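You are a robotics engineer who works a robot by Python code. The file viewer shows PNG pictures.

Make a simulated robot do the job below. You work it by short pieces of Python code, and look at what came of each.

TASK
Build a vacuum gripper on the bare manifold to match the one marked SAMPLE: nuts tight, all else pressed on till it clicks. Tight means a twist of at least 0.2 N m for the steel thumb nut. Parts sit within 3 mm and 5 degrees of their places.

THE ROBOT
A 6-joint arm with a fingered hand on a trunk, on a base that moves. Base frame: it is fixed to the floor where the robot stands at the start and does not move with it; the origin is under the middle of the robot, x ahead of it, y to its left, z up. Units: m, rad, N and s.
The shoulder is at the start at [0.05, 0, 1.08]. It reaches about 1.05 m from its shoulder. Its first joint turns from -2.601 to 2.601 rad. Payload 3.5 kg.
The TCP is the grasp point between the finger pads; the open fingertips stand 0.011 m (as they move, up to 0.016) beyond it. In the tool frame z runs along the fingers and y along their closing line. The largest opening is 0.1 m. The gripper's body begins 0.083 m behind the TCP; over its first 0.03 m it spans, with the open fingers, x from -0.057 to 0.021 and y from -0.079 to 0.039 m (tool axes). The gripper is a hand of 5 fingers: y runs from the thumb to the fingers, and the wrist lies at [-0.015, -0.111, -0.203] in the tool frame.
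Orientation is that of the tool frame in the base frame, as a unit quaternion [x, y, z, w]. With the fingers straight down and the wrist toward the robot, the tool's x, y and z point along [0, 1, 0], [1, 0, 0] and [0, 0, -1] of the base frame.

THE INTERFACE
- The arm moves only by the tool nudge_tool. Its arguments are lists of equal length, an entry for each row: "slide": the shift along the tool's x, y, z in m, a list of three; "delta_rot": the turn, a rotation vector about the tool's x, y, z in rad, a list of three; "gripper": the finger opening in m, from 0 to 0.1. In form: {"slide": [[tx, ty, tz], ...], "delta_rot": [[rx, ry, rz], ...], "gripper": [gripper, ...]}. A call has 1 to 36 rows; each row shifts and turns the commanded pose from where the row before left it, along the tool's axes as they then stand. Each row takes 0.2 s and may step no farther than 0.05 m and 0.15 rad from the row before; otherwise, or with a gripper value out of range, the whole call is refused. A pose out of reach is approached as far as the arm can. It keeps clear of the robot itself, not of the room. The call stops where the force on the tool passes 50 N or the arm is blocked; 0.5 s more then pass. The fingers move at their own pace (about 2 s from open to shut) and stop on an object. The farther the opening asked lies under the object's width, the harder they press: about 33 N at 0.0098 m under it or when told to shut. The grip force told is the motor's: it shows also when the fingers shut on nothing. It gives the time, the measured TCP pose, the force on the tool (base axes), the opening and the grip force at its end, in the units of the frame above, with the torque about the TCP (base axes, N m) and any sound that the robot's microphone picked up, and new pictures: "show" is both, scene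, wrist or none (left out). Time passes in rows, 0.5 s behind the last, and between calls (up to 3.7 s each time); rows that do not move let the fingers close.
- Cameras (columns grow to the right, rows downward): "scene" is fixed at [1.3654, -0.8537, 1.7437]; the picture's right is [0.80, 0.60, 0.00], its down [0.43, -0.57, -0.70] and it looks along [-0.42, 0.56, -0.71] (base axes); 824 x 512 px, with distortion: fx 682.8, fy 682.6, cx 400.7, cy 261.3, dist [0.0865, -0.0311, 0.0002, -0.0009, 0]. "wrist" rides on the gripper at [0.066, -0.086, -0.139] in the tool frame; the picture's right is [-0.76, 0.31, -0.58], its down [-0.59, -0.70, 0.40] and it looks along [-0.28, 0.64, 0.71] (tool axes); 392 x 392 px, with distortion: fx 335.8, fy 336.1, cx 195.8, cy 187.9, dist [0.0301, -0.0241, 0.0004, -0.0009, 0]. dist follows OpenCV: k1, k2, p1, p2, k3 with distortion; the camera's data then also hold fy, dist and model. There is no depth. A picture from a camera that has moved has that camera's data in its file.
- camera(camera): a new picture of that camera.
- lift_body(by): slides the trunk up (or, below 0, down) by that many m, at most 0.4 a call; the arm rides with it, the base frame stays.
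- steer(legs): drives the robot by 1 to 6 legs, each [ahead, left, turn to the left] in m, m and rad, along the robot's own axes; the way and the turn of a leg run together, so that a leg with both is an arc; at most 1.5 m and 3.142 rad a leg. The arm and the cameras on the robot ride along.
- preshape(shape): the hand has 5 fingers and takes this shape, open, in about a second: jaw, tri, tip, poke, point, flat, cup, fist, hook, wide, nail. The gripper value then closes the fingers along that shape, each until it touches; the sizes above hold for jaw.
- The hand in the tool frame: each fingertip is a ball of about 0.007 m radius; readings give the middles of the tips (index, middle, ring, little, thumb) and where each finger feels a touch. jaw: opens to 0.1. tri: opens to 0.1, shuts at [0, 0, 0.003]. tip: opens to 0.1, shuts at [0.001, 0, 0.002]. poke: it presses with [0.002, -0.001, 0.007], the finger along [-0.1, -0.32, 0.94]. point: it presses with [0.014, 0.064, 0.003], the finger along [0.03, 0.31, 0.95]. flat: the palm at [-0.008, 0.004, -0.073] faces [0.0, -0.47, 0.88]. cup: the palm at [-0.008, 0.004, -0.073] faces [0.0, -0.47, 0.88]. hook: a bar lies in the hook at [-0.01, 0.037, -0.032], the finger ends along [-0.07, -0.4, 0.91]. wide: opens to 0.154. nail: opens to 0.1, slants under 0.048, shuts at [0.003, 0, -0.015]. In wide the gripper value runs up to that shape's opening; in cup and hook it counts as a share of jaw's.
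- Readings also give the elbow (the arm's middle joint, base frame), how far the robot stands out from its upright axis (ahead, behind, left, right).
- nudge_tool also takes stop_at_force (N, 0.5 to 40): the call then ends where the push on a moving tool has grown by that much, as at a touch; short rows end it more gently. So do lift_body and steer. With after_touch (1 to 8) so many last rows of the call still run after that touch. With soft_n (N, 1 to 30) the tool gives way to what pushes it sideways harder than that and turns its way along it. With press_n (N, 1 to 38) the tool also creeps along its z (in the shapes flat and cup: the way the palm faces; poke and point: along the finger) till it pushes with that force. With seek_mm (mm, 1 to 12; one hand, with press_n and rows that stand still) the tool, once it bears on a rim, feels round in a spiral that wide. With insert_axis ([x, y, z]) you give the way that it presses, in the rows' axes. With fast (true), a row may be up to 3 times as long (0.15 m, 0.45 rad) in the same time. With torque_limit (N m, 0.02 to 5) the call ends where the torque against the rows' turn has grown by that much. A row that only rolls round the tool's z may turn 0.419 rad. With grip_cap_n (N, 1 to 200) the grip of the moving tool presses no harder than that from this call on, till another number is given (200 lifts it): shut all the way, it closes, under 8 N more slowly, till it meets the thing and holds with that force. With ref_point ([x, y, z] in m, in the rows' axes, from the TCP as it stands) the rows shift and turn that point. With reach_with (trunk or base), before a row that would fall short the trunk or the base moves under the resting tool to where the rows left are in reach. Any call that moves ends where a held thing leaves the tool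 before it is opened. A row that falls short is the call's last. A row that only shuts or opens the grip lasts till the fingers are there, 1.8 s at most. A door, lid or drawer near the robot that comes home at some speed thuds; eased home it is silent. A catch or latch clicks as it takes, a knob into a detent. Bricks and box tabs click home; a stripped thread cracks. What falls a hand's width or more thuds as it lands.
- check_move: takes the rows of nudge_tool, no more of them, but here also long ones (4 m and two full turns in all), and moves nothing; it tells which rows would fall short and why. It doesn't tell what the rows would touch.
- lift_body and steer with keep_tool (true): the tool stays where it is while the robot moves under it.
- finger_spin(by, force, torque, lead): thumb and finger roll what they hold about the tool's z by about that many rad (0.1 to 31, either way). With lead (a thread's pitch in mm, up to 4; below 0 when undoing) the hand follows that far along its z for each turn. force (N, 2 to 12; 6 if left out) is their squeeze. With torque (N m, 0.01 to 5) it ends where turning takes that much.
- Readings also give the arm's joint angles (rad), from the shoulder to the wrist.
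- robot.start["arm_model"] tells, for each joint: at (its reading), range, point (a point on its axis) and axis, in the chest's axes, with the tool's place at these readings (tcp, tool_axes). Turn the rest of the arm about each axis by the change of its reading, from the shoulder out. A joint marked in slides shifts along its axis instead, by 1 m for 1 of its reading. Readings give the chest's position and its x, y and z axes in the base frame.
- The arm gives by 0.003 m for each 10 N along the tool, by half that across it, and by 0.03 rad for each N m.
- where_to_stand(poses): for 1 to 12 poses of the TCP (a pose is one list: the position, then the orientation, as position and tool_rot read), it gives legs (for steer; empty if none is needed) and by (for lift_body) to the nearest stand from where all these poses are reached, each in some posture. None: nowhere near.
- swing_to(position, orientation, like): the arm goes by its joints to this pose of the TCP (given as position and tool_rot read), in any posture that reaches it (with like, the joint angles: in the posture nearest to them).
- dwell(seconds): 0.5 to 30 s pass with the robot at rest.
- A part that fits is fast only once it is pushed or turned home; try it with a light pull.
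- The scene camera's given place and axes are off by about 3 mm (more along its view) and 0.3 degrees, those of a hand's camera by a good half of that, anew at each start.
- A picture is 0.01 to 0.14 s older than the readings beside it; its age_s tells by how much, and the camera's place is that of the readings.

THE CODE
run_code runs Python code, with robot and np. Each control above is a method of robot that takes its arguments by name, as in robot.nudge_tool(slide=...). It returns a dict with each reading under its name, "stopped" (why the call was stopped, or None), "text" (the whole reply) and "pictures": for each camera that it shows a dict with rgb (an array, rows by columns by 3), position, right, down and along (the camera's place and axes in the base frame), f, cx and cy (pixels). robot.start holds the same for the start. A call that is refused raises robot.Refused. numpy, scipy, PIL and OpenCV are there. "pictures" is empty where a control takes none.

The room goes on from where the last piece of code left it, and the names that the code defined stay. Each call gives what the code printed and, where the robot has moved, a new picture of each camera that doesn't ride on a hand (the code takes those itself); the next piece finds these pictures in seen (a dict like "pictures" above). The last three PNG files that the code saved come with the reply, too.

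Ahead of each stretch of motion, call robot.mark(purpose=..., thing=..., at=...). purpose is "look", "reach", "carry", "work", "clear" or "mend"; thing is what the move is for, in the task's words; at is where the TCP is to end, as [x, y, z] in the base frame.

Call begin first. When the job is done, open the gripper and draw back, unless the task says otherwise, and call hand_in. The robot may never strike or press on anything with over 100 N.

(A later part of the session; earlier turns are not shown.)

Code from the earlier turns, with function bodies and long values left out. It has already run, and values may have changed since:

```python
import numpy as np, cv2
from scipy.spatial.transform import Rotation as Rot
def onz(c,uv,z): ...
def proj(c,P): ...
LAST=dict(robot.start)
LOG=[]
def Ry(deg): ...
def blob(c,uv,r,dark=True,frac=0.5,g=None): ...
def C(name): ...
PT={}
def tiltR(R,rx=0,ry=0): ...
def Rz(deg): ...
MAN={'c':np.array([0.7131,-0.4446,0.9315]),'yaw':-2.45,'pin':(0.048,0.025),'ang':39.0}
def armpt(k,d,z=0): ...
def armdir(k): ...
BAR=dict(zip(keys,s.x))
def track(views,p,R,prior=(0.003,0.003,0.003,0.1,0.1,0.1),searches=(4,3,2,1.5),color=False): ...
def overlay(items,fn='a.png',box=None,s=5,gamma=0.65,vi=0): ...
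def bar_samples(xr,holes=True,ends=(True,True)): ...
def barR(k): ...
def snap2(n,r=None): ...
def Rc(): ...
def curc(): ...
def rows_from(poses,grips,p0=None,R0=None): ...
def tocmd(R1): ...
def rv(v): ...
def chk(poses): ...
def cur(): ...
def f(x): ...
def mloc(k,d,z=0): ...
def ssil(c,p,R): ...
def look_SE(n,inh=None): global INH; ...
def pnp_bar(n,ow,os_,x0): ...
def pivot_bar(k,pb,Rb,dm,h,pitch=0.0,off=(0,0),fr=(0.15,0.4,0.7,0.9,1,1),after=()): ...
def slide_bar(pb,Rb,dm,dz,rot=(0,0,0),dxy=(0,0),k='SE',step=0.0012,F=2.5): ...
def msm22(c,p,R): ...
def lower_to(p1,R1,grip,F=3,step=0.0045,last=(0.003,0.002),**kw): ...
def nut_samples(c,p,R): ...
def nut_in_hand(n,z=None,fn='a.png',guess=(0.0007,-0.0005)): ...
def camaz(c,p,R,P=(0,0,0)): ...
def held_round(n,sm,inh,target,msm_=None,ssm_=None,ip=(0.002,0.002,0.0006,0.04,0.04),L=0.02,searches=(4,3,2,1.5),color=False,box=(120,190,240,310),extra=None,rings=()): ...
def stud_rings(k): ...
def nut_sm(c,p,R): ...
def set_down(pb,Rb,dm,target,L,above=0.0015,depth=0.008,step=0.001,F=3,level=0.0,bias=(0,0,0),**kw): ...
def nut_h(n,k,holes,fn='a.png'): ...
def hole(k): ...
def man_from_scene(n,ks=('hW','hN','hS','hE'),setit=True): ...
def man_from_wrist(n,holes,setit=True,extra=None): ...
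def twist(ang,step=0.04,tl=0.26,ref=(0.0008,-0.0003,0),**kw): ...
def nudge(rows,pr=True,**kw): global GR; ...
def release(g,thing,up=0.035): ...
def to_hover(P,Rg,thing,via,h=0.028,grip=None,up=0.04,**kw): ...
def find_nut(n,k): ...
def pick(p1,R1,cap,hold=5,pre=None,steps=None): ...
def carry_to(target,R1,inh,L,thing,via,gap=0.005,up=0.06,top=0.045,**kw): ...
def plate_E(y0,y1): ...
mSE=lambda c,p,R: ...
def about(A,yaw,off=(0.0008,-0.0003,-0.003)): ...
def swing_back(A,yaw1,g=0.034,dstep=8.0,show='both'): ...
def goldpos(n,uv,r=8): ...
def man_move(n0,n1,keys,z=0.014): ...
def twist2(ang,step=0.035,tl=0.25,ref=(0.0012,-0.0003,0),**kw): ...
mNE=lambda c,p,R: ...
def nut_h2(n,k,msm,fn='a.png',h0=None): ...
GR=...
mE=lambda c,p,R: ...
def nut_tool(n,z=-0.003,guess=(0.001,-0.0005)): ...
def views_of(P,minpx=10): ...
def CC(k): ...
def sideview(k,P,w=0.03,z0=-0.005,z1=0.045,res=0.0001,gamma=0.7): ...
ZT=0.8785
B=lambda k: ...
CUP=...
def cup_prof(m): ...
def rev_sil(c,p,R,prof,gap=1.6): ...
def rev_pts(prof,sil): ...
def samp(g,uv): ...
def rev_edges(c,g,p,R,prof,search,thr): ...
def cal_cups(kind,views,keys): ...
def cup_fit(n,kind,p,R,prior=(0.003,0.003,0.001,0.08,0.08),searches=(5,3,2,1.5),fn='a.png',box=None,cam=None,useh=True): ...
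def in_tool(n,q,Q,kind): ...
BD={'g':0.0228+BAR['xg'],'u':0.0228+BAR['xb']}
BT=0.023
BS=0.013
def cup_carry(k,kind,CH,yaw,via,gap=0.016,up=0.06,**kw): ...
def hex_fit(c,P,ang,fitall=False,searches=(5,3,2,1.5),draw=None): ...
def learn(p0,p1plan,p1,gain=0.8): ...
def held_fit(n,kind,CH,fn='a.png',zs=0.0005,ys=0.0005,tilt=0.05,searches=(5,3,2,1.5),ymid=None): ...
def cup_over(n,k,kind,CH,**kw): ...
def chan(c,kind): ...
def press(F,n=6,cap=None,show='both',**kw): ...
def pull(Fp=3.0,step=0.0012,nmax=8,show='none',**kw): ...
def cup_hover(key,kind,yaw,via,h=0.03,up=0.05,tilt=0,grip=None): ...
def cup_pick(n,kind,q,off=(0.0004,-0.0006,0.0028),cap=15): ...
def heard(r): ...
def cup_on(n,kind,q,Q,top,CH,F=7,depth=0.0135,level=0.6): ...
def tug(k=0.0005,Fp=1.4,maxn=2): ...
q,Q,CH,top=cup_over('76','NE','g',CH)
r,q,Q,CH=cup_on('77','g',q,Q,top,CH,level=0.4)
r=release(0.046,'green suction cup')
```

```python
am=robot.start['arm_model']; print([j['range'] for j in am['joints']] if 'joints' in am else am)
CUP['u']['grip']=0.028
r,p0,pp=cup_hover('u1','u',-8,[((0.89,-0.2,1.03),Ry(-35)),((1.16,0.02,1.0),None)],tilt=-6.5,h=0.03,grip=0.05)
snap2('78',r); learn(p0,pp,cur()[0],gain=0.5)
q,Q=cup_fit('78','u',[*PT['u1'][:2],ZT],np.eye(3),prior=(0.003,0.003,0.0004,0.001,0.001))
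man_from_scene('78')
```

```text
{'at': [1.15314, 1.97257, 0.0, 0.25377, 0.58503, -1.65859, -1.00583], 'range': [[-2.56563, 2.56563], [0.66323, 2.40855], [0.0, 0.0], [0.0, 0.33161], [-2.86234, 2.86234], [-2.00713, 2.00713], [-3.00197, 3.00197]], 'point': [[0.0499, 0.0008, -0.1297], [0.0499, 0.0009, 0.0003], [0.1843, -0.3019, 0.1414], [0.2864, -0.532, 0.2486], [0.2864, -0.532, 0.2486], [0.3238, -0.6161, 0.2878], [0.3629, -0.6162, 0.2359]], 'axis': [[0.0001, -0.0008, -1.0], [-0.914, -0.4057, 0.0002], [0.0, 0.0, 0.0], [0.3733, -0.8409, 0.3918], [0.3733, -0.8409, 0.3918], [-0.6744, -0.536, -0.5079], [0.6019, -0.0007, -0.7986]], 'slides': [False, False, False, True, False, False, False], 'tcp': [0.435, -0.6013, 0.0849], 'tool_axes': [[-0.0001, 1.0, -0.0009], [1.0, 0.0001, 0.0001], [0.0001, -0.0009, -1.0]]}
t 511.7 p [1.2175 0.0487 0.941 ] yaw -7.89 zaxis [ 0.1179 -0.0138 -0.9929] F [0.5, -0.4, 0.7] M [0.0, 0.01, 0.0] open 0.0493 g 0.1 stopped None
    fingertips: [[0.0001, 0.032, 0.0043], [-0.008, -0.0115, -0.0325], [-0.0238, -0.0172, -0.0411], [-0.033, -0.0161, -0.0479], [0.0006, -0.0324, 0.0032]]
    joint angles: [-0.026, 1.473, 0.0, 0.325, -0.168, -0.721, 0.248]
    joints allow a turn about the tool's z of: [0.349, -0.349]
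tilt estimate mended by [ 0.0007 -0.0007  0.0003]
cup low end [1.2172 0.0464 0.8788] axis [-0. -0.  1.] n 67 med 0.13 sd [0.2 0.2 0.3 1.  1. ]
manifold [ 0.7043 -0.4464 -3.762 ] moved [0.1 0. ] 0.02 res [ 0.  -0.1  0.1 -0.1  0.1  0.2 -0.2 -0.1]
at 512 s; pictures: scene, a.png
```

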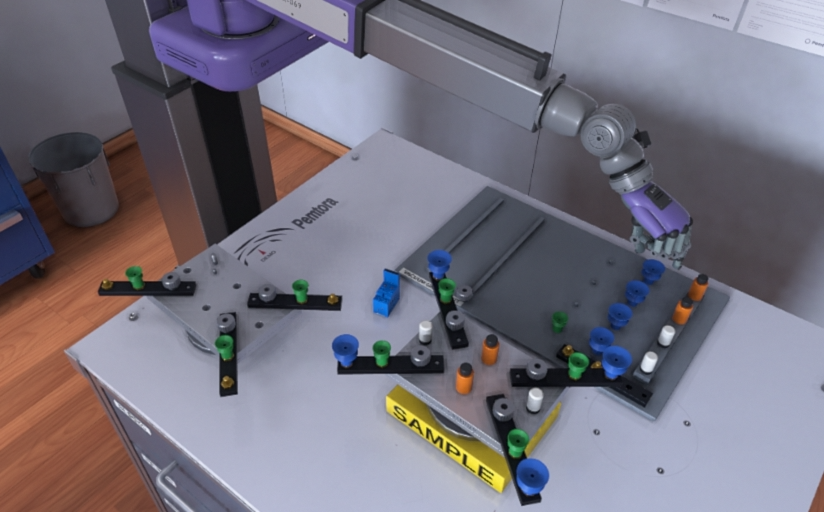

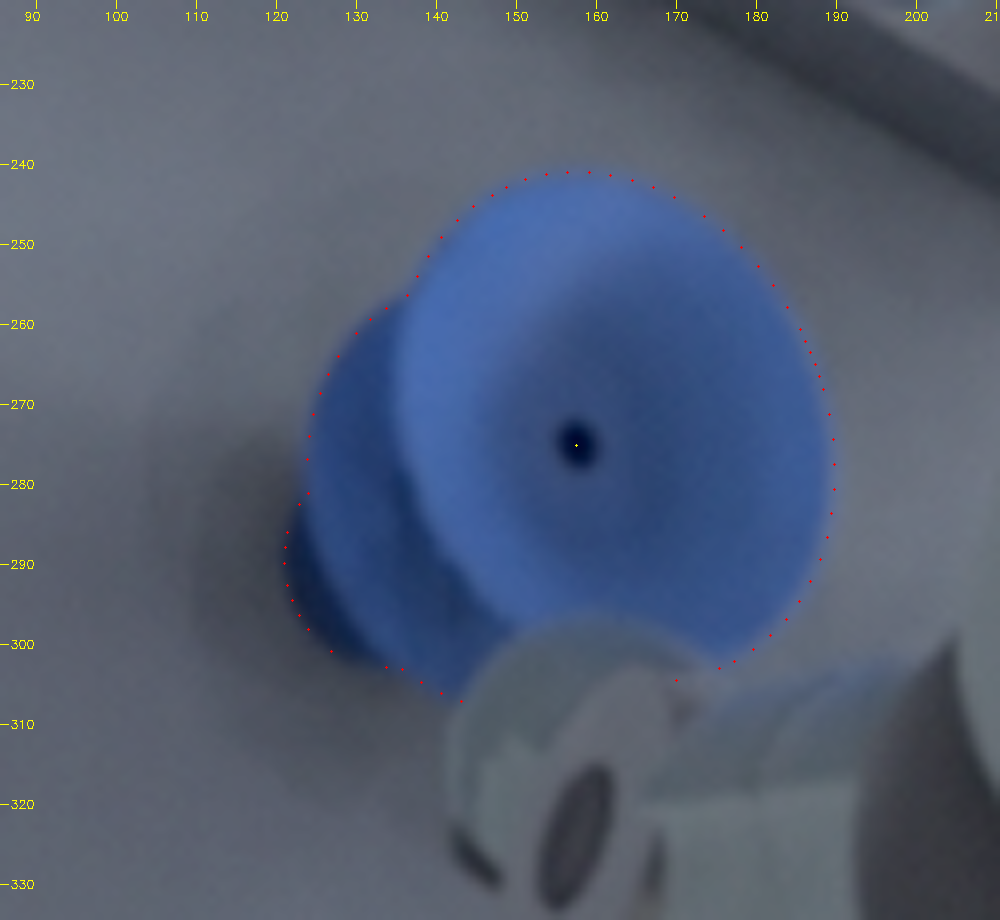

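```python
def cup_down(n,kind,q,off=(0.0006,-0.0006,0.003)):
    R=Rc(); Rm=cur()[1]; p1=q+[0,0,CUP[kind]['grip']+0.0003]-Rm@np.array(off); p0=cur()[0]
    w=np.sin(np.linspace(0.5,np.pi-0.35,5)); s=np.cumsum(w)/w.sum(); poses=[]
    for i,a in enumerate(s):
        x=p0+(p1-p0)*min(1,(i+1)/2); x[2]=p0[2]+(p1[2]-p0[2])*a; poses.append((x,R))
    r=nudge(rows_from(poses,[GR]*5),show='wrist'); snap2(n,r)
    q2,Q2=cup_fit(n,kind,q,np.eye(3),prior=(0.002,0.002,0.0004,0.002,0.002)); a,B=in_tool(n,q2,Q2,kind); return q2,a+B@[0,0,CUP[kind]['grip']]
q,w=cup_down('79','u',q)
```

```text
t 513.0 p [1.2173 0.0447 0.9084] yaw -7.89 zaxis [ 0.1179 -0.0138 -0.9929] F [-0.3, -0.2, -1.5] M [0.01, 0.0, 0.0] open 0.0493 g 0.0 stopped None
    fingertips: [[0.0001, 0.032, 0.0043], [-0.008, -0.0115, -0.0325], [-0.0238, -0.0172, -0.0411], [-0.033, -0.0161, -0.0479], [0.0006, -0.0324, 0.0032]]
    joint angles: [-0.023, 1.435, 0.0, 0.328, -0.171, -0.682, 0.253]
    joints allow a turn about the tool's z of: [0.349, -0.349]
cup low end [1.2176 0.0471 0.8784] axis [ 0. -0.  1.] n 90 med 0.24 sd [0.2 0.2 0.2 1.9 1.9]
waist in tool [ 1.4 -0.7  2.2] axis in tool [ 0.004  0.119 -0.993]
at 513 s; pictures: scene, a.png
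```

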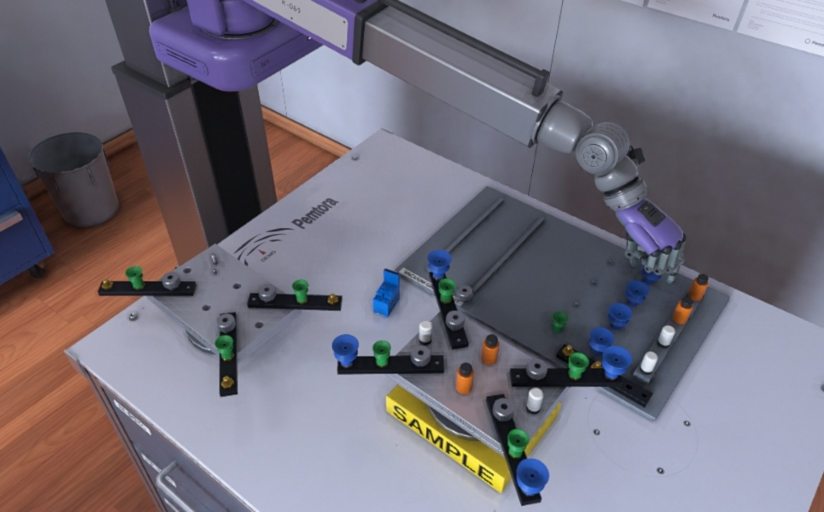

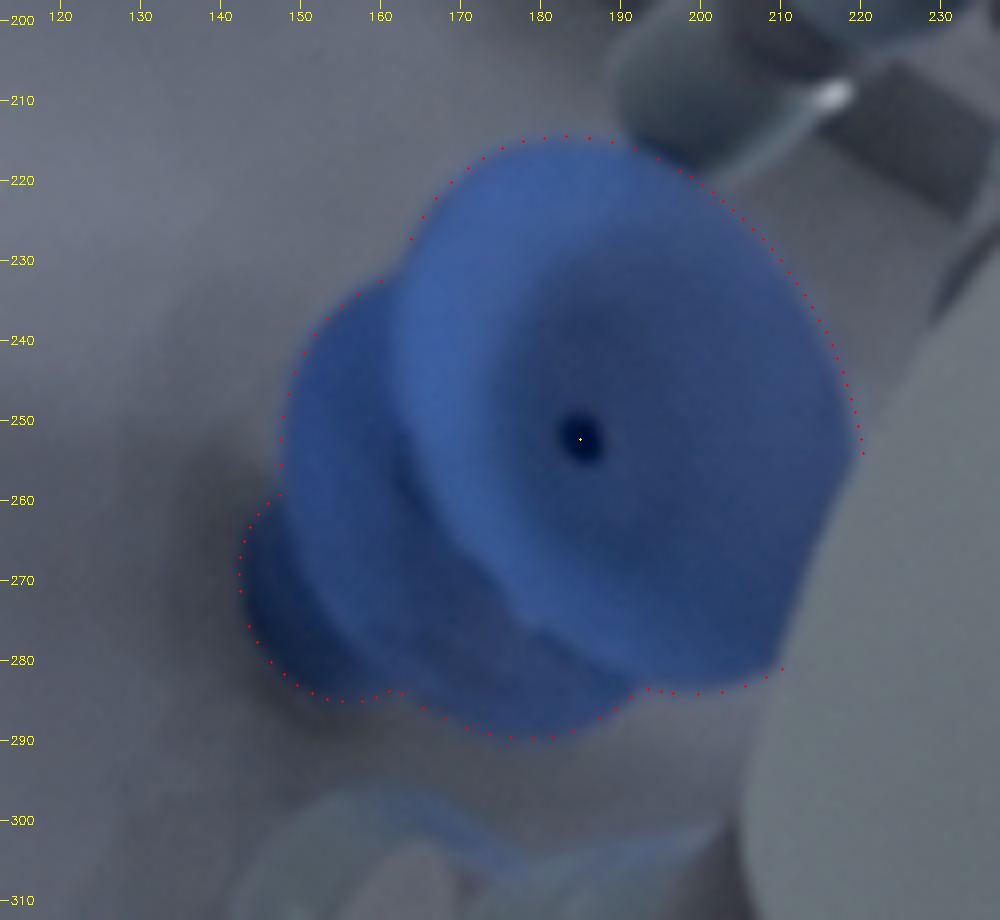

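```python
def cup_close(n,kind,q,w,off=(0.0008,-0.0006,0.003),cap=14):
    dp=cur()[1]@(w-np.array(off)); dp=dp if np.linalg.norm(dp)>0.0007 else np.zeros(3)
    p,R=curc(); poses=[(p+dp,R)]*(7 if dp.any() else 6); gs=([GR] if dp.any() else [])+[0.0]*6
    r=nudge(rows_from(poses,gs),grip_cap_n=cap,show='wrist'); snap2(n,r)
    q2,Q2=cup_fit(n,kind,q+[0,0,0.0005],np.eye(3),prior=(0.003,0.003,0.0005,0.08,0.08),fn='b.png'); return in_tool(n,q2,Q2,kind)
CH=cup_close('80','u',q,w)
```

```text
t 515.9 p [1.2173 0.0447 0.9086] yaw -7.89 zaxis [ 0.1166 -0.0123 -0.9931] F [0.1, -1.0, 0.3] M [-0.01, -0.02, 0.01] open 0.0249 g 14.4 stopped None
    mean force: [0.14, 0.0, 0.13]
    fingertips: [[-0.0004, 0.0176, 0.0043], [-0.0083, -0.0164, -0.0476], [-0.0226, -0.0209, -0.0548], [-0.032, -0.0169, -0.0615], [-0.0004, -0.0258, 0.0031]]
    touch: [[0.0008, 0.0133, -0.001], -, -, -, [0.0, -0.019, 0.0032]]
    joint angles: [-0.023, 1.435, 0.0, 0.328, -0.171, -0.682, 0.251]
    joints allow a turn about the tool's z of: [0.349, -0.349]
cup low end [1.2179 0.0472 0.8795] axis [-0.099  0.019  0.995] n 57 med 0.26 sd [0.4 0.2 0.4 6.2 8.9]
waist in tool [ 1.7 -3.2  1.3] axis in tool [ 0.011  0.017 -1.   ]
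at 516 s; pictures: scene, b.png
```

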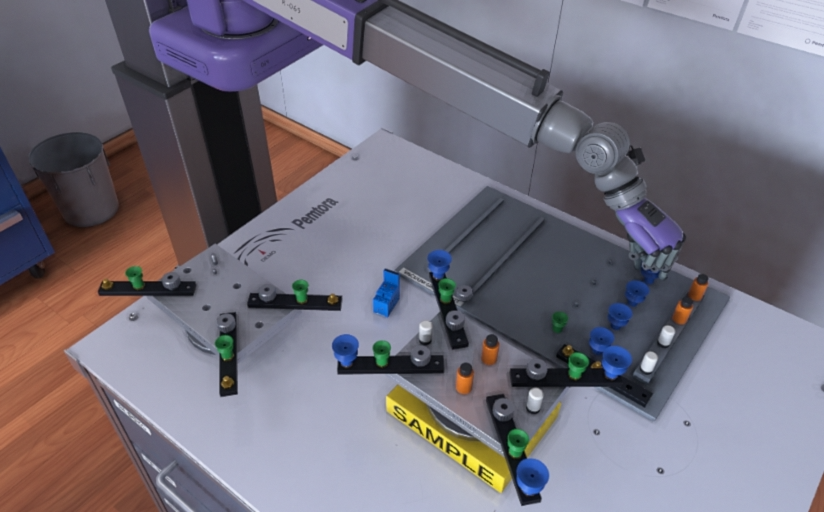

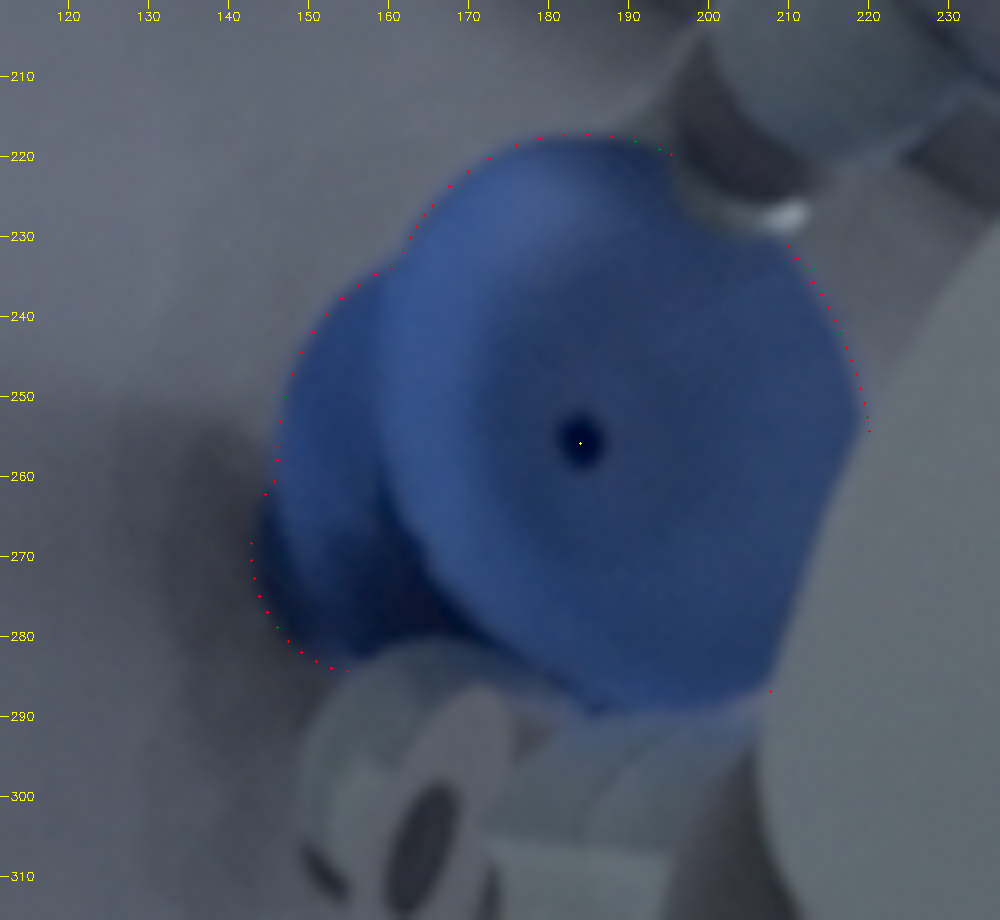

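```python
p,R=curc()
def cup_carry(k,kind,CH,yaw,via,gap=0.014,up=0.055,**kw):
    a,B=CH; R1=Ry(yaw); ax=R1@B[:,2]; w=np.cross(ax,[0,0,1.]); w=w/np.linalg.norm(w)*np.arcsin(np.linalg.norm(w)); R1=rv(w)@R1
    tg=armpt(k,BD[kind],BT); R1c=tocmd(R1); via=[(v[0],tocmd(v[1]) if v[1] is not None else R1c) for v in via]; p0=cur()[0]
    r=carry_to(tg,R1c,(a,B),0.0,CUP[kind]['name'],via,gap=gap,up=up,top=0.03,**kw); return r,p0,tg+[0,0,gap]-R1@a
r,p0,pp=cup_carry('SW','u',CH,-62,[((1.14,0.01,1.0),tiltR(Ry(-12),rx=-4)),((0.86,-0.22,1.04),Ry(-35)),((0.69,-0.46,1.04),None)])
snap2('81',r); learn(p0,pp,cur()[0],gain=0.5); q,Q,CH,top=cup_over('81','SW','u',CH)
```

```text
t 522.0 p [ 0.5525 -0.5419  0.9994] yaw -61.99 zaxis [ 0.0155 -0.0126 -0.9998] F [-0.1, 0.4, 0.2] M [0.01, -0.02, 0.0] open 0.0248 g 14.0 stopped None
    fingertips: [[-0.0004, 0.0176, 0.0043], [-0.0079, -0.0151, -0.0488], [-0.0239, -0.0202, -0.0548], [-0.0323, -0.0172, -0.0626], [-0.0002, -0.0233, 0.0025]]
    touch: [[0.0008, 0.0143, -0.0007], -, -, -, [0.0005, -0.0188, 0.0016]]
    joint angles: [1.166, 1.553, 0.0, 0.04, 0.072, -0.892, -0.108]
    joints allow a turn about the tool's z of: [2.269, -2.269]
tilt estimate mended by [-0.0003  0.0002 -0.0006]
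waist in tool [ 1.4 -2.6  1.6] axis in tool [ 0.011  0.028 -1.   ] axis [ 0.009 -0.007  1.   ] bias -0.22 n 66 med 0.17
hex off [ 2.25 -2.52] r 8.83 ph 30.3 n 27 sd [0.08 0.1 ]
cup lower end - barb top [-3.    3.19 14.32]
at 522 s; pictures: scene, a.png
```

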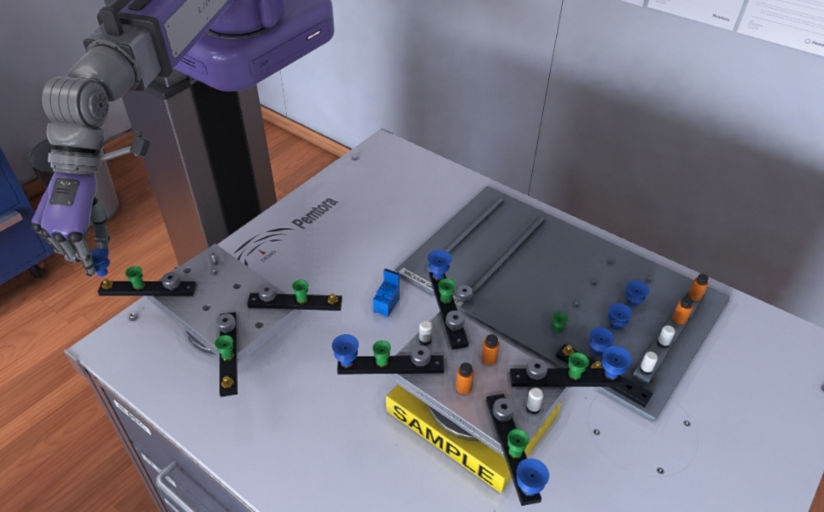

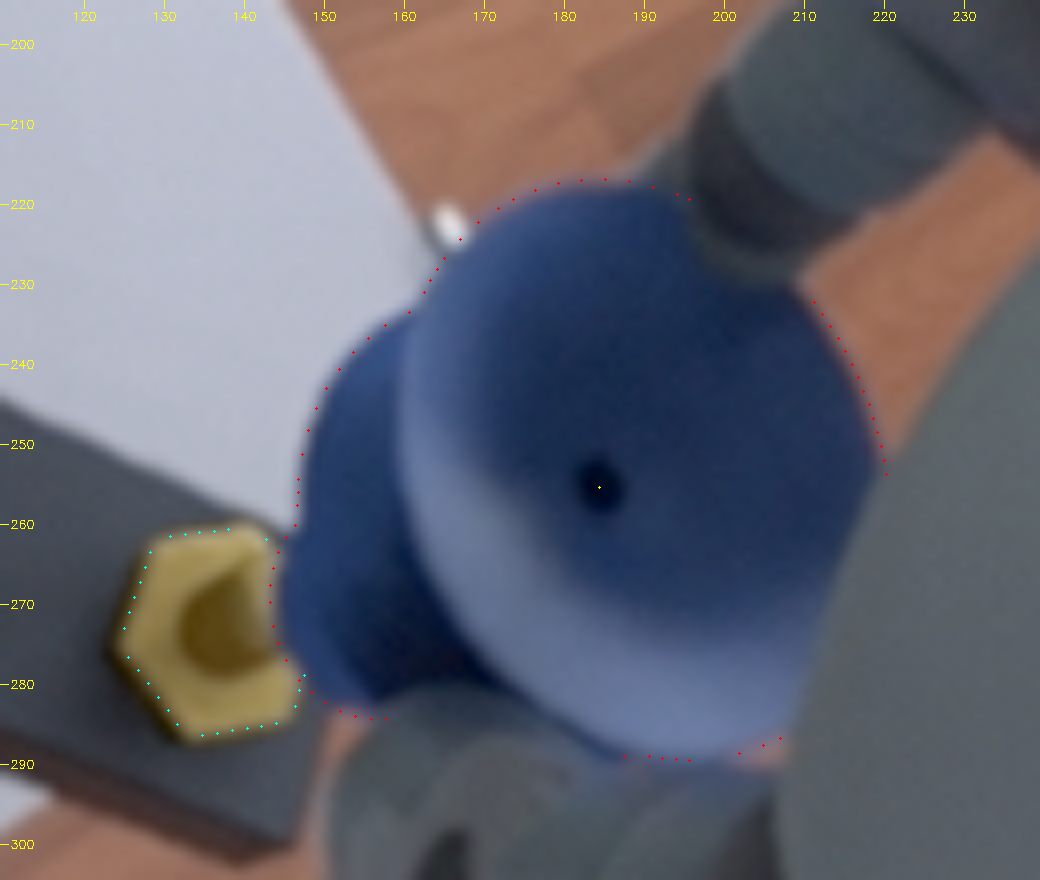

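```python
cS=C('S53'); outs=[]
for k in ('SW','SE','NE'):
    xr={1:[(-0.03,-0.016),(0.018,0.04),(0.064,0.09)],-1:[(-0.03,-0.016),(0.018,0.04),(0.064,0.09)]}
    o=track([(cS,bar_samples(xr,holes=False))],armpt(k,0.0228,0.01),barR(k),prior=(0.002,0.002,0.0002,0.001,0.001,0.05)); pb,Rb,ib=o; Rt=barR(k); outs.append(o)
    print(k,'stud',np.round(Rt.T@(pb-armpt(k,0.0228))*1000,2),'rot',np.round(np.degrees(Rot.from_matrix(Rt.T@Rb).as_rotvec()),2),'outer barb off',np.round(Rt.T@(pb+Rb@[BAR['xb'],0,0]-armpt(k,BD['u'],0.01))*1000,2))
overlay(outs,'b.png')
# the sample's cup holes
z=0.974; U={'bNW':(439,261),'bSW':(345,347),'bNE':(616,359),'bSE':(532,475),'gNW':(447,289),'gSW':(381,351),'gNE':(578,363),'gSE':(517,441)}; SP={}
for k,uv in U.items():
    uv=blob(cS,uv,3); SP[k]=onz(cS,uv,z+0.013+(CUP['u']['zh'] if k[0]=='b' else CUP['g']['zh']))
cen=np.mean([SP[k] for k in SP],0); ex=(SP['bNE']+SP['bSE']-SP['bNW']-SP['bSW'])[:2]; ya=np.degrees(np.arctan2(ex[1],ex[0])); print(cen,ya)
for k in SP: print(k,np.round((Rz(-ya)@(SP[k]-cen))[:2]*1000,1),'model',np.round(mloc(k[1:],BD['u' if k[0]=='b' else 'g'])[:2]*1000,1))
```

```text
SW stud [ 0.53 -0.2  10.  ] rot [ 0.   -0.    0.64] outer barb off [0.53 0.92 0.  ]
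SE stud [-1.13  0.49 10.  ] rot [-0.01 -0.    0.19] outer barb off [-1.13  0.84  0.01]
NE stud [ 1.19 -0.12  9.98] rot [-0.    0.   -0.13] outer barb off [ 1.19 -0.35 -0.02]
[ 1.1173 -0.3537  1.0128] -1.9433598120553088
bNW [-142.8  103.9] model [-144.6  103.3]
bSW [-143.2 -104. ] model [-144.6 -103.3]
bNE [143.  103.8] model [144.6 103.3]
bSE [ 143.  -103.9] model [ 144.6 -103.3]
gNW [-106.    73.3] model [-106.7   72.6]
gSW [-106.3  -73.2] model [-106.7  -72.6]
gNE [106.3  73.3] model [106.7  72.6]
gSE [105.9 -73.2] model [106.7 -72.6]
at 522 s; pictures: b.png
```

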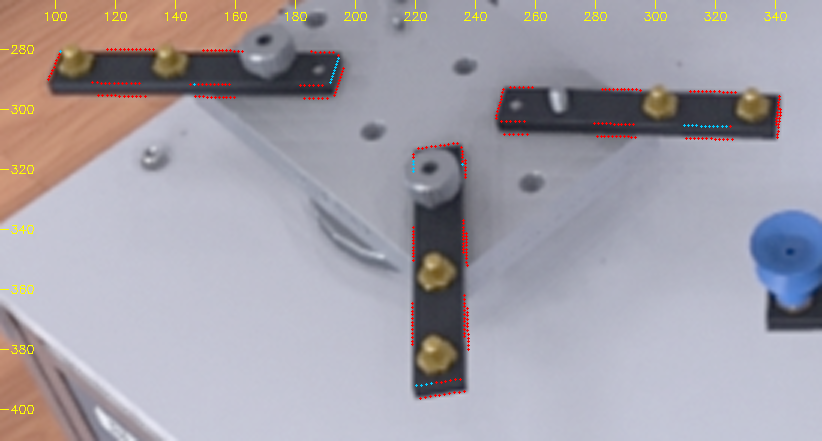

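```python
cS=C('S78')
for k in ('SW','SE','NE'):
    P=armpt(k,BD['g'],0.013+CUP['g']['zh']); uv=blob(cS,proj(cS,P)[0],3); uv=blob(cS,uv,3); Qm=Rz(-MAN['yaw'])@(onz(cS,uv,P[2])-MAN['c'])
    H,x=hex_fit(cS,armpt(k,BD['u'],BS),armdir(k),searches=(2,1.5,1.2))
    print(k,'green',np.round(Qm[:2]*1000,1),'outer barb',np.round((Rz(-MAN['yaw'])@(H-MAN['c']))[:2]*1000,1))
c=CC('W81'); print('wrist: green hole',np.round((onz(c,blob(c,proj(c,armpt('SW',BD['g'],0.013+CUP['g']['zh']))[0],6),MAN['c'][2]+0.013+CUP['g']['zh'])-armpt('SW',BD['g'],0.013+CUP['g']['zh']))*1000,2))
qg,Qg=cup_fit('81','g',armpt('SW',BD['g'],0.013),np.eye(3),prior=(0.003,0.003,0.003,0.002,0.002),fn='b.png'); print((qg-armpt('SW',BD['g'],0.013))*1000)
```

```text
hex off [ 0.93 -1.5 ] r 8.88 ph 29.9 n 16 sd [0.31 0.25]
SW green [-108.3  -72.6] outer barb [-143.6 -104.7]
hex off [-1.6   1.75] r 9.19 ph 29.9 n 24 sd [0.32 0.18]
SE green [104.6 -71. ] outer barb [ 142.9 -101.7]
hex off [ 0.95 -1.55] r 8.91 ph 30.2 n 19 sd [0.32 0.31]
NE green [106.1  73.1] outer barb [145.6 101.8]
wrist: green hole [ 1.47 -2.    0.  ]
cup low end [ 0.5941 -0.5128  0.9468] axis [-0.001 -0.002  1.   ] n 72 med 0.18 sd [0.1 0.2 0.5 3.4 2. ]
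[ 1.0654 -0.9674  1.6394]
at 522 s; pictures: b.png
```

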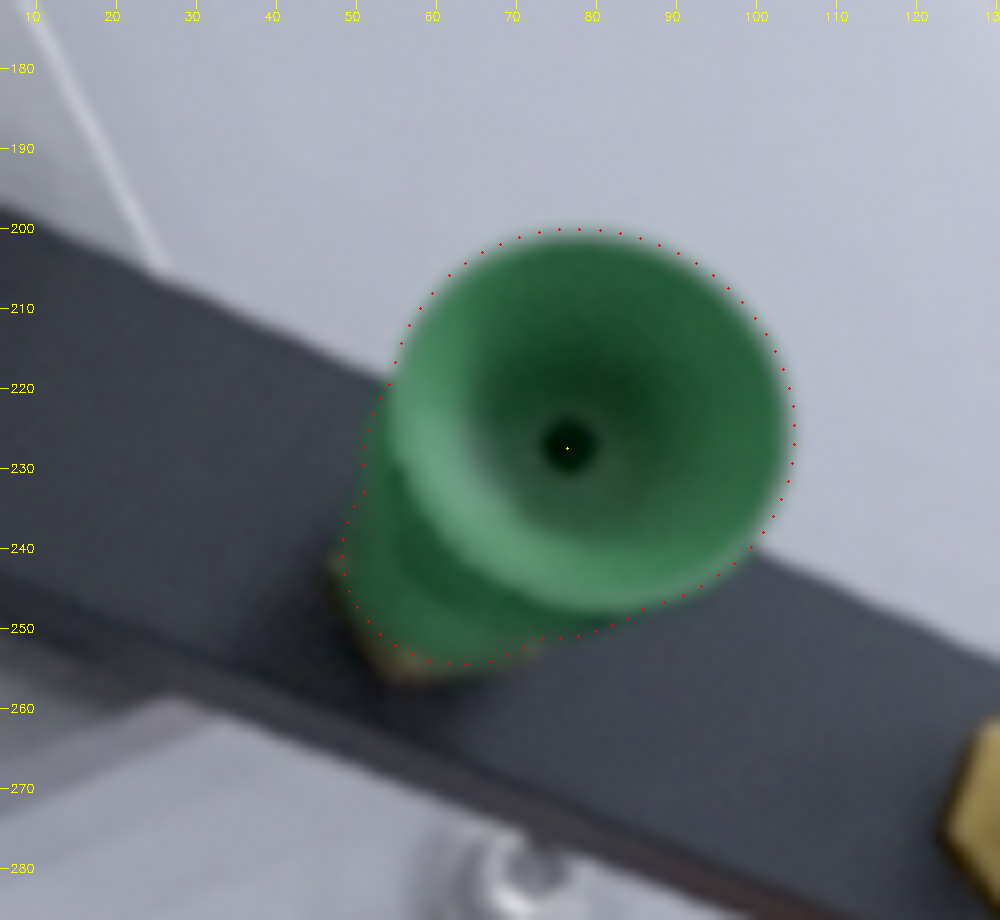

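```python
print([(l['clock'],l['heard']) for l in LOG if 'heard' in l])
r,q,Q,CH=cup_on('82','u',q,Q,top,CH,level=0.4,F=6.5,depth=0.013)
```

```text
[(452.0, 'snap'), (453.9, 'pop'), (456.0, 'snap'), (481.8, 'snap'), (502.3, 'snap')]
t 525.4 p [ 0.5542 -0.5451  0.9752] yaw -61.99 zaxis [ 0.0155 -0.0126 -0.9998] F [0.9, 1.9, 1.5] M [0.02, -0.01, -0.02] open 0.0248 g 14.0 stopped stopped in row 14: the force on the tool changed by as much as was asked; the commanded pose now lies on the row's line, as far along as the tool got
    fingertips: [[-0.0004, 0.0176, 0.0043], [-0.0079, -0.0151, -0.0488], [-0.0239, -0.0202, -0.0548], [-0.0323, -0.0172, -0.0626], [-0.0003, -0.0244, 0.0027]]
    touch: [[0.0012, 0.0143, -0.0015], -, -, -, [0.0, -0.0196, 0.0026]]
    joint angles: [1.164, 1.51, 0.0, 0.045, 0.073, -0.85, -0.11]
    joints allow a turn about the tool's z of: [2.269, -2.269]
    heard: snap
    stopped in row 14: the force on the tool changed by as much as was asked; the commanded pose now lies on the row's line, as far along as the tool got
waist in tool [ 1.7 -2.7  1.6] axis in tool [ 0.002  0.024 -1.   ] axis [-0.002 -0.007  1.   ] bias -0.19 n 64 med 0.26
lower end - barb top [-1.35  0.33 -9.44] ['heard: snap']
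at 525 s; pictures: scene, a.png
```

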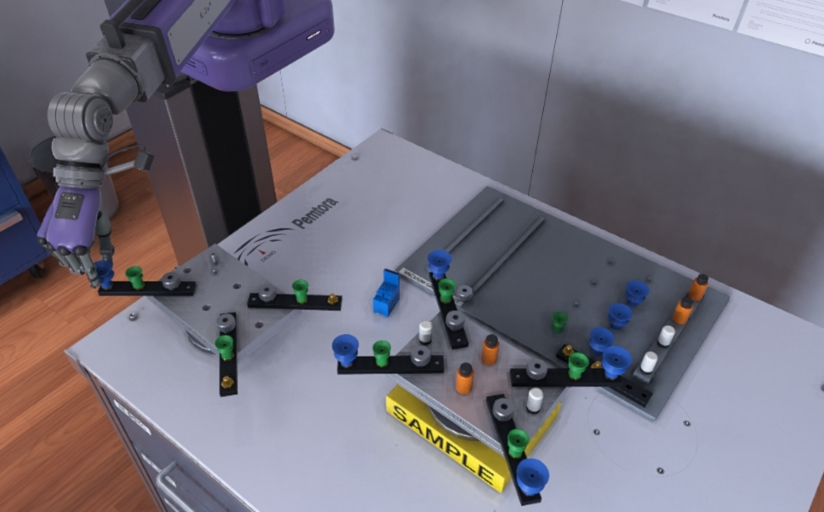

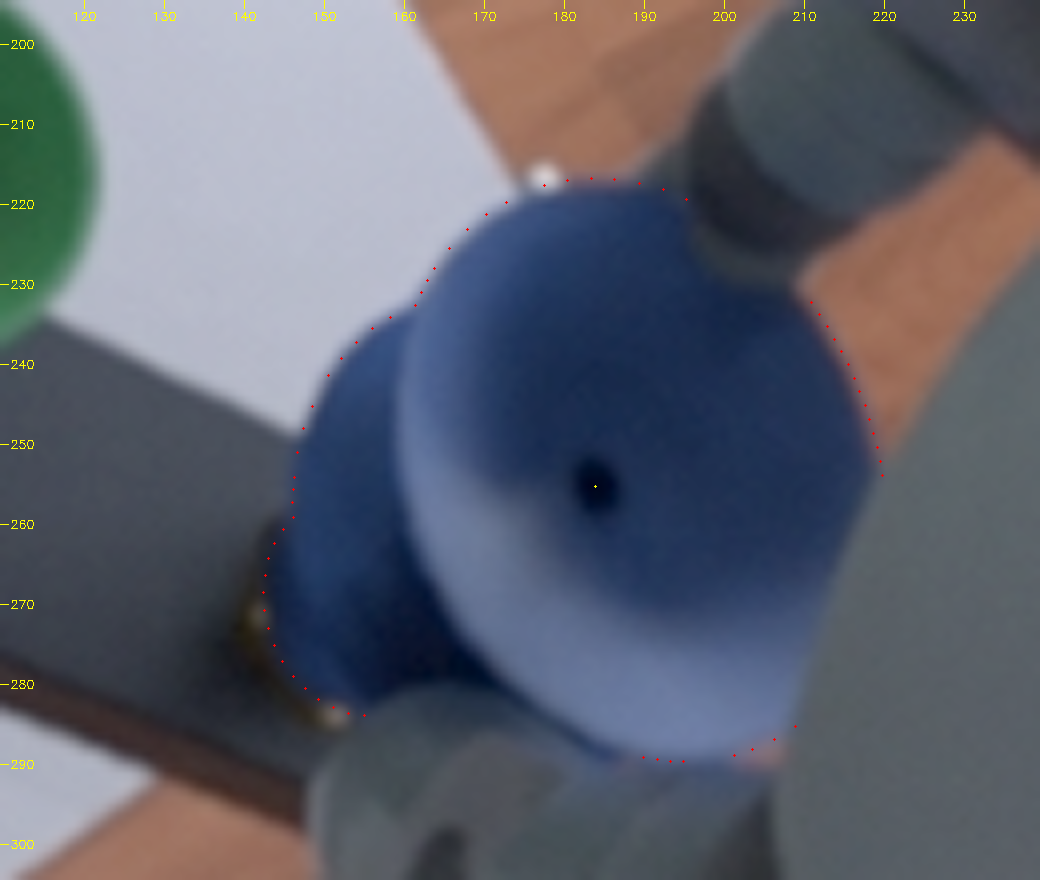

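```python
r,F=tug(k=0.00055,maxn=3)
```

```text
rose 1.6 mm, force [ 0.4  1.9 -0.9] [0.3, 2.0, -1.0] z 0.9754 [] None
at 526 s; pictures: scene
```

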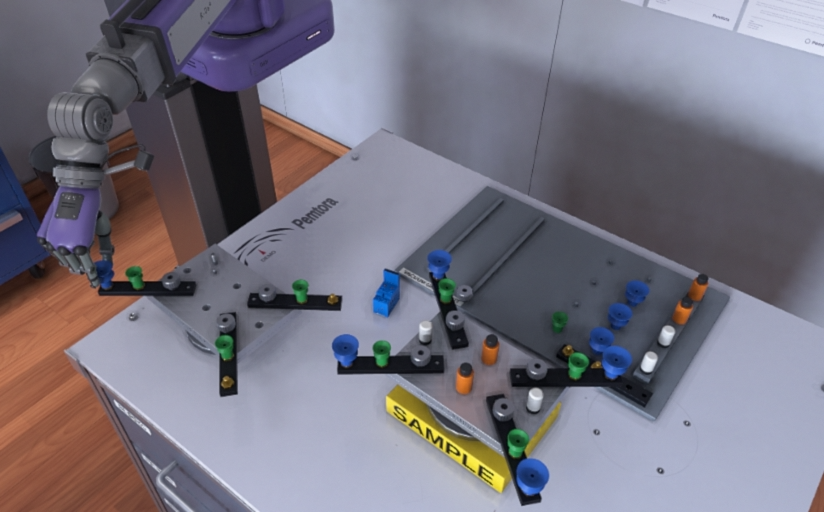

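```python
r=release(0.05,'blue suction cup')
r,p0,pp=cup_hover('u2','u',-10,[((0.69,-0.46,1.04),Ry(-55)),((0.87,-0.21,1.03),Ry(-35)),((1.15,-0.04,1.0),None)],tilt=-6.5,h=0.03,grip=0.05)
snap2('83',r); learn(p0,pp,cur()[0],gain=0.5)
q,Q=cup_fit('83','u',[*PT['u2'][:2],ZT],np.eye(3),prior=(0.003,0.003,0.0004,0.001,0.001))
man_from_scene('83')
```

```text
t 528.0 p [ 0.5544 -0.5459  0.9769] yaw -61.99 zaxis [ 0.0155 -0.0126 -0.9998] F [0.2, -0.3, -0.7] M [-0.01, -0.04, -0.05] open 0.0504 g 0.1 stopped None
    mean force: [0.23, 0.49, -0.27]
    fingertips: [[0.0015, 0.032, 0.0044], [-0.0092, -0.0119, -0.0326], [-0.0236, -0.0163, -0.041], [-0.0329, -0.0158, -0.0488], [0.0003, -0.033, 0.0029]]
    joint angles: [1.164, 1.511, 0.0, 0.045, 0.073, -0.85, -0.11]
    joints allow a turn about the tool's z of: [2.269, -2.269]
t 534.1 p [ 1.2154 -0.0164  0.94  ] yaw -9.84 zaxis [ 0.1146 -0.0184 -0.9932] F [0.0, 0.8, 0.1] M [-0.02, -0.03, -0.03] open 0.0504 g 0.1 stopped None
    fingertips: [[0.0015, 0.032, 0.0044], [-0.0101, -0.0129, -0.0312], [-0.0236, -0.0163, -0.041], [-0.0329, -0.0158, -0.0488], [0.0003, -0.033, 0.0029]]
    joint angles: [0.049, 1.471, 0.0, 0.325, -0.127, -0.717, 0.185]
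    joints allow a turn about the tool's z of: [0.349, -0.349]
tilt estimate mended by [-0.0002  0.0002 -0.0007]
cup low end [ 1.2166 -0.0164  0.8786] axis [-0. -0.  1.] n 75 med 0.18 sd [0.2 0.2 0.3 1.  1. ]
manifold [ 0.7042 -0.4464 -3.7552] moved [-0.  0.] 0.01 res [ 0.  -0.   0.1 -0.1  0.1  0.2 -0.2 -0.1]
at 534 s; pictures: scene, a.png
```

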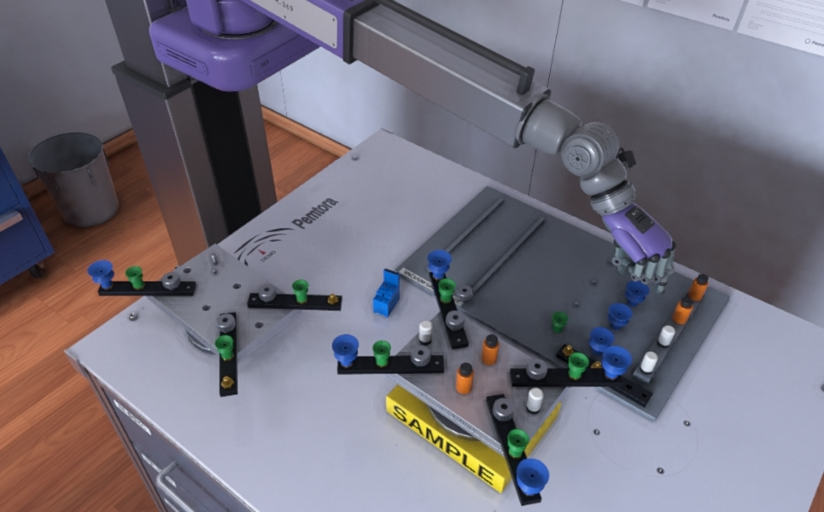

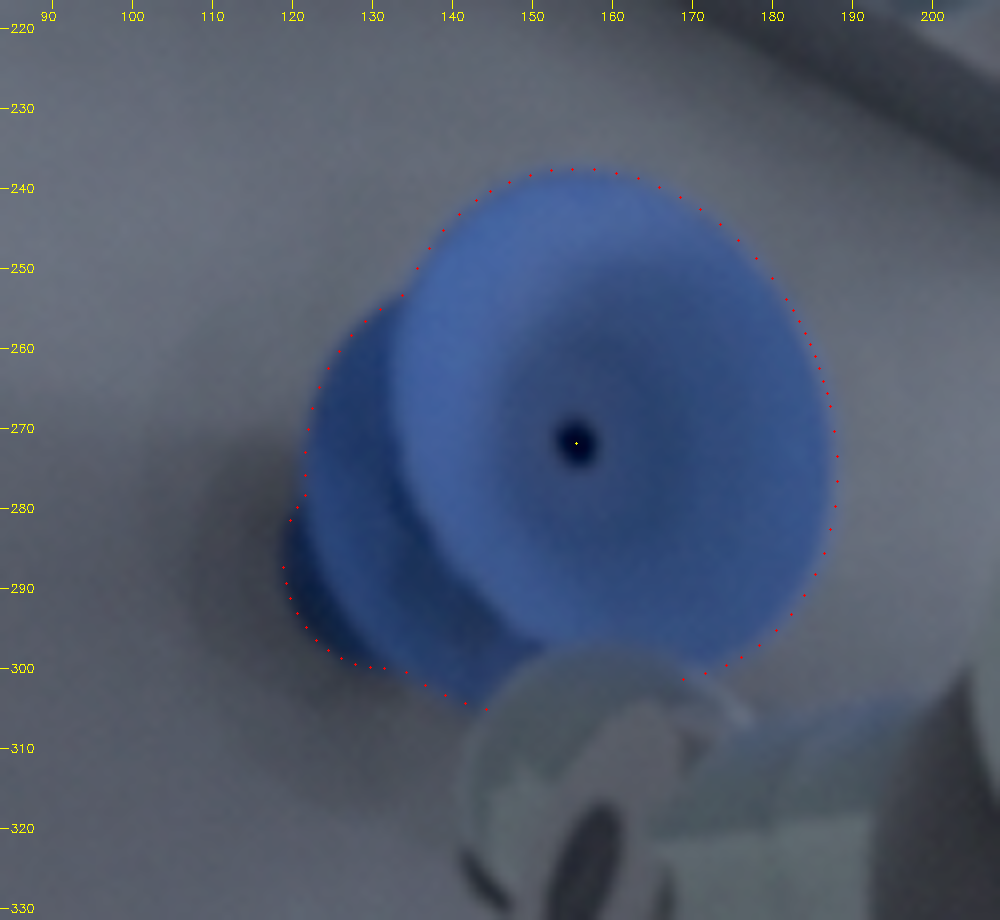

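```python
q,w=cup_down('84','u',q)
if np.linalg.norm(w[:2]-[0.0008,-0.0006])<0.003:
    CH=cup_close('85','u',q,w)
    ok=LAST['grasp_force']>6 and abs((CH[0]+CH[1]@[0,0,0.028])[0]-0.001)<0.003 and CH[1][2,2]<-0.99
    if ok:
        r,p0,pp=cup_carry('SE','u',CH,-100,[((1.14,-0.04,1.005),tiltR(Ry(-14),rx=-4)),((0.87,-0.21,1.05),Ry(-55)),((0.845,-0.49,1.04),None)])
        snap2('86',r); learn(p0,pp,cur()[0],gain=0.5); q,Q,CH,top=cup_over('86','SE','u',CH)
```

```text
t 535.4 p [ 1.2165 -0.0174  0.9118] yaw -9.84 zaxis [ 0.1146 -0.0184 -0.9932] F [0.7, -0.3, 0.5] M [0.02, -0.01, -0.01] open 0.0504 g 0.0 stopped None
    fingertips: [[0.0015, 0.032, 0.0044], [-0.0101, -0.0129, -0.0312], [-0.0236, -0.0163, -0.041], [-0.0329, -0.0158, -0.0488], [0.0003, -0.033, 0.0029]]
    joint angles: [0.047, 1.436, 0.0, 0.328, -0.134, -0.684, 0.194]
    joints allow a turn about the tool's z of: [0.349, -0.349]
cup low end [ 1.216  -0.0163  0.8788] axis [-0. -0.  1.] n 89 med 0.19 sd [0.2 0.1 0.2 1.8 1.9]
waist in tool [-0.7 -1.1  4.2] axis in tool [ 0.001  0.116 -0.993]
t 538.2 p [ 1.2165 -0.0189  0.9089] yaw -9.84 zaxis [ 0.1146 -0.0184 -0.9932] F [-0.4, 0.5, -0.3] M [-0.01, 0.0, -0.04] open 0.0276 g 13.6 stopped None
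    mean force: [0.04, -0.06, 0.53]
    fingertips: [[0.0006, 0.0183, 0.0041], [-0.0078, -0.0157, -0.0463], [-0.0234, -0.02, -0.0534], [-0.031, -0.0169, -0.0623], [0.0004, -0.0251, 0.0037]]
    touch: [[0.001, 0.014, 0.0003], -, -, -, [0.0, -0.0199, 0.0019]]
    joint angles: [0.051, 1.435, 0.0, 0.328, -0.131, -0.682, 0.19]
    joints allow a turn about the tool's z of: [0.349, -0.349]
cup low end [ 1.2169 -0.0166  0.8795] axis [-0.124  0.034  0.992] n 59 med 0.16 sd [0.3 0.2 0.3 6.9 6.8]
waist in tool [ 2.  -3.7  1.6] axis in tool [ 0.013 -0.012 -1.   ]
t 543.7 p [ 0.8398 -0.5636  0.9982] yaw -100.43 zaxis [ 0.0156  0.0166 -0.9997] F [0.3, 0.4, -0.5] M [0.0, 0.01, -0.01] open 0.0272 g 14.3 stopped None
    fingertips: [[0.0006, 0.0183, 0.0041], [-0.0088, -0.015, -0.0493], [-0.0226, -0.0189, -0.0545], [-0.0319, -0.0167, -0.0637], [0.0004, -0.0239, 0.0033]]
    touch: [[0.0013, 0.0139, 0.0013], -, -, -, [-0.0003, -0.0198, 0.0023]]
    joint angles: [0.712, 1.564, 0.0, 0.26, -0.553, -1.25, 1.136]
    joints allow a turn about the tool's z of: [0.698, -2.269]
tilt estimate mended by [ 0.0008 -0.0005  0.0005]
waist in tool [ 2.2 -2.5  2. ] axis in tool [-0.002  0.02  -1.   ] axis [-0.024 -0.036  0.999] bias -0.34 n 62 med 0.21
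hex off [-0.23  1.19] r 8.85 ph 30.4 n 29 sd [0.08 0.08]
cup lower end - barb top [ 1.35 -2.15 12.32]
at 544 s; pictures: scene, b.png, a.png
```

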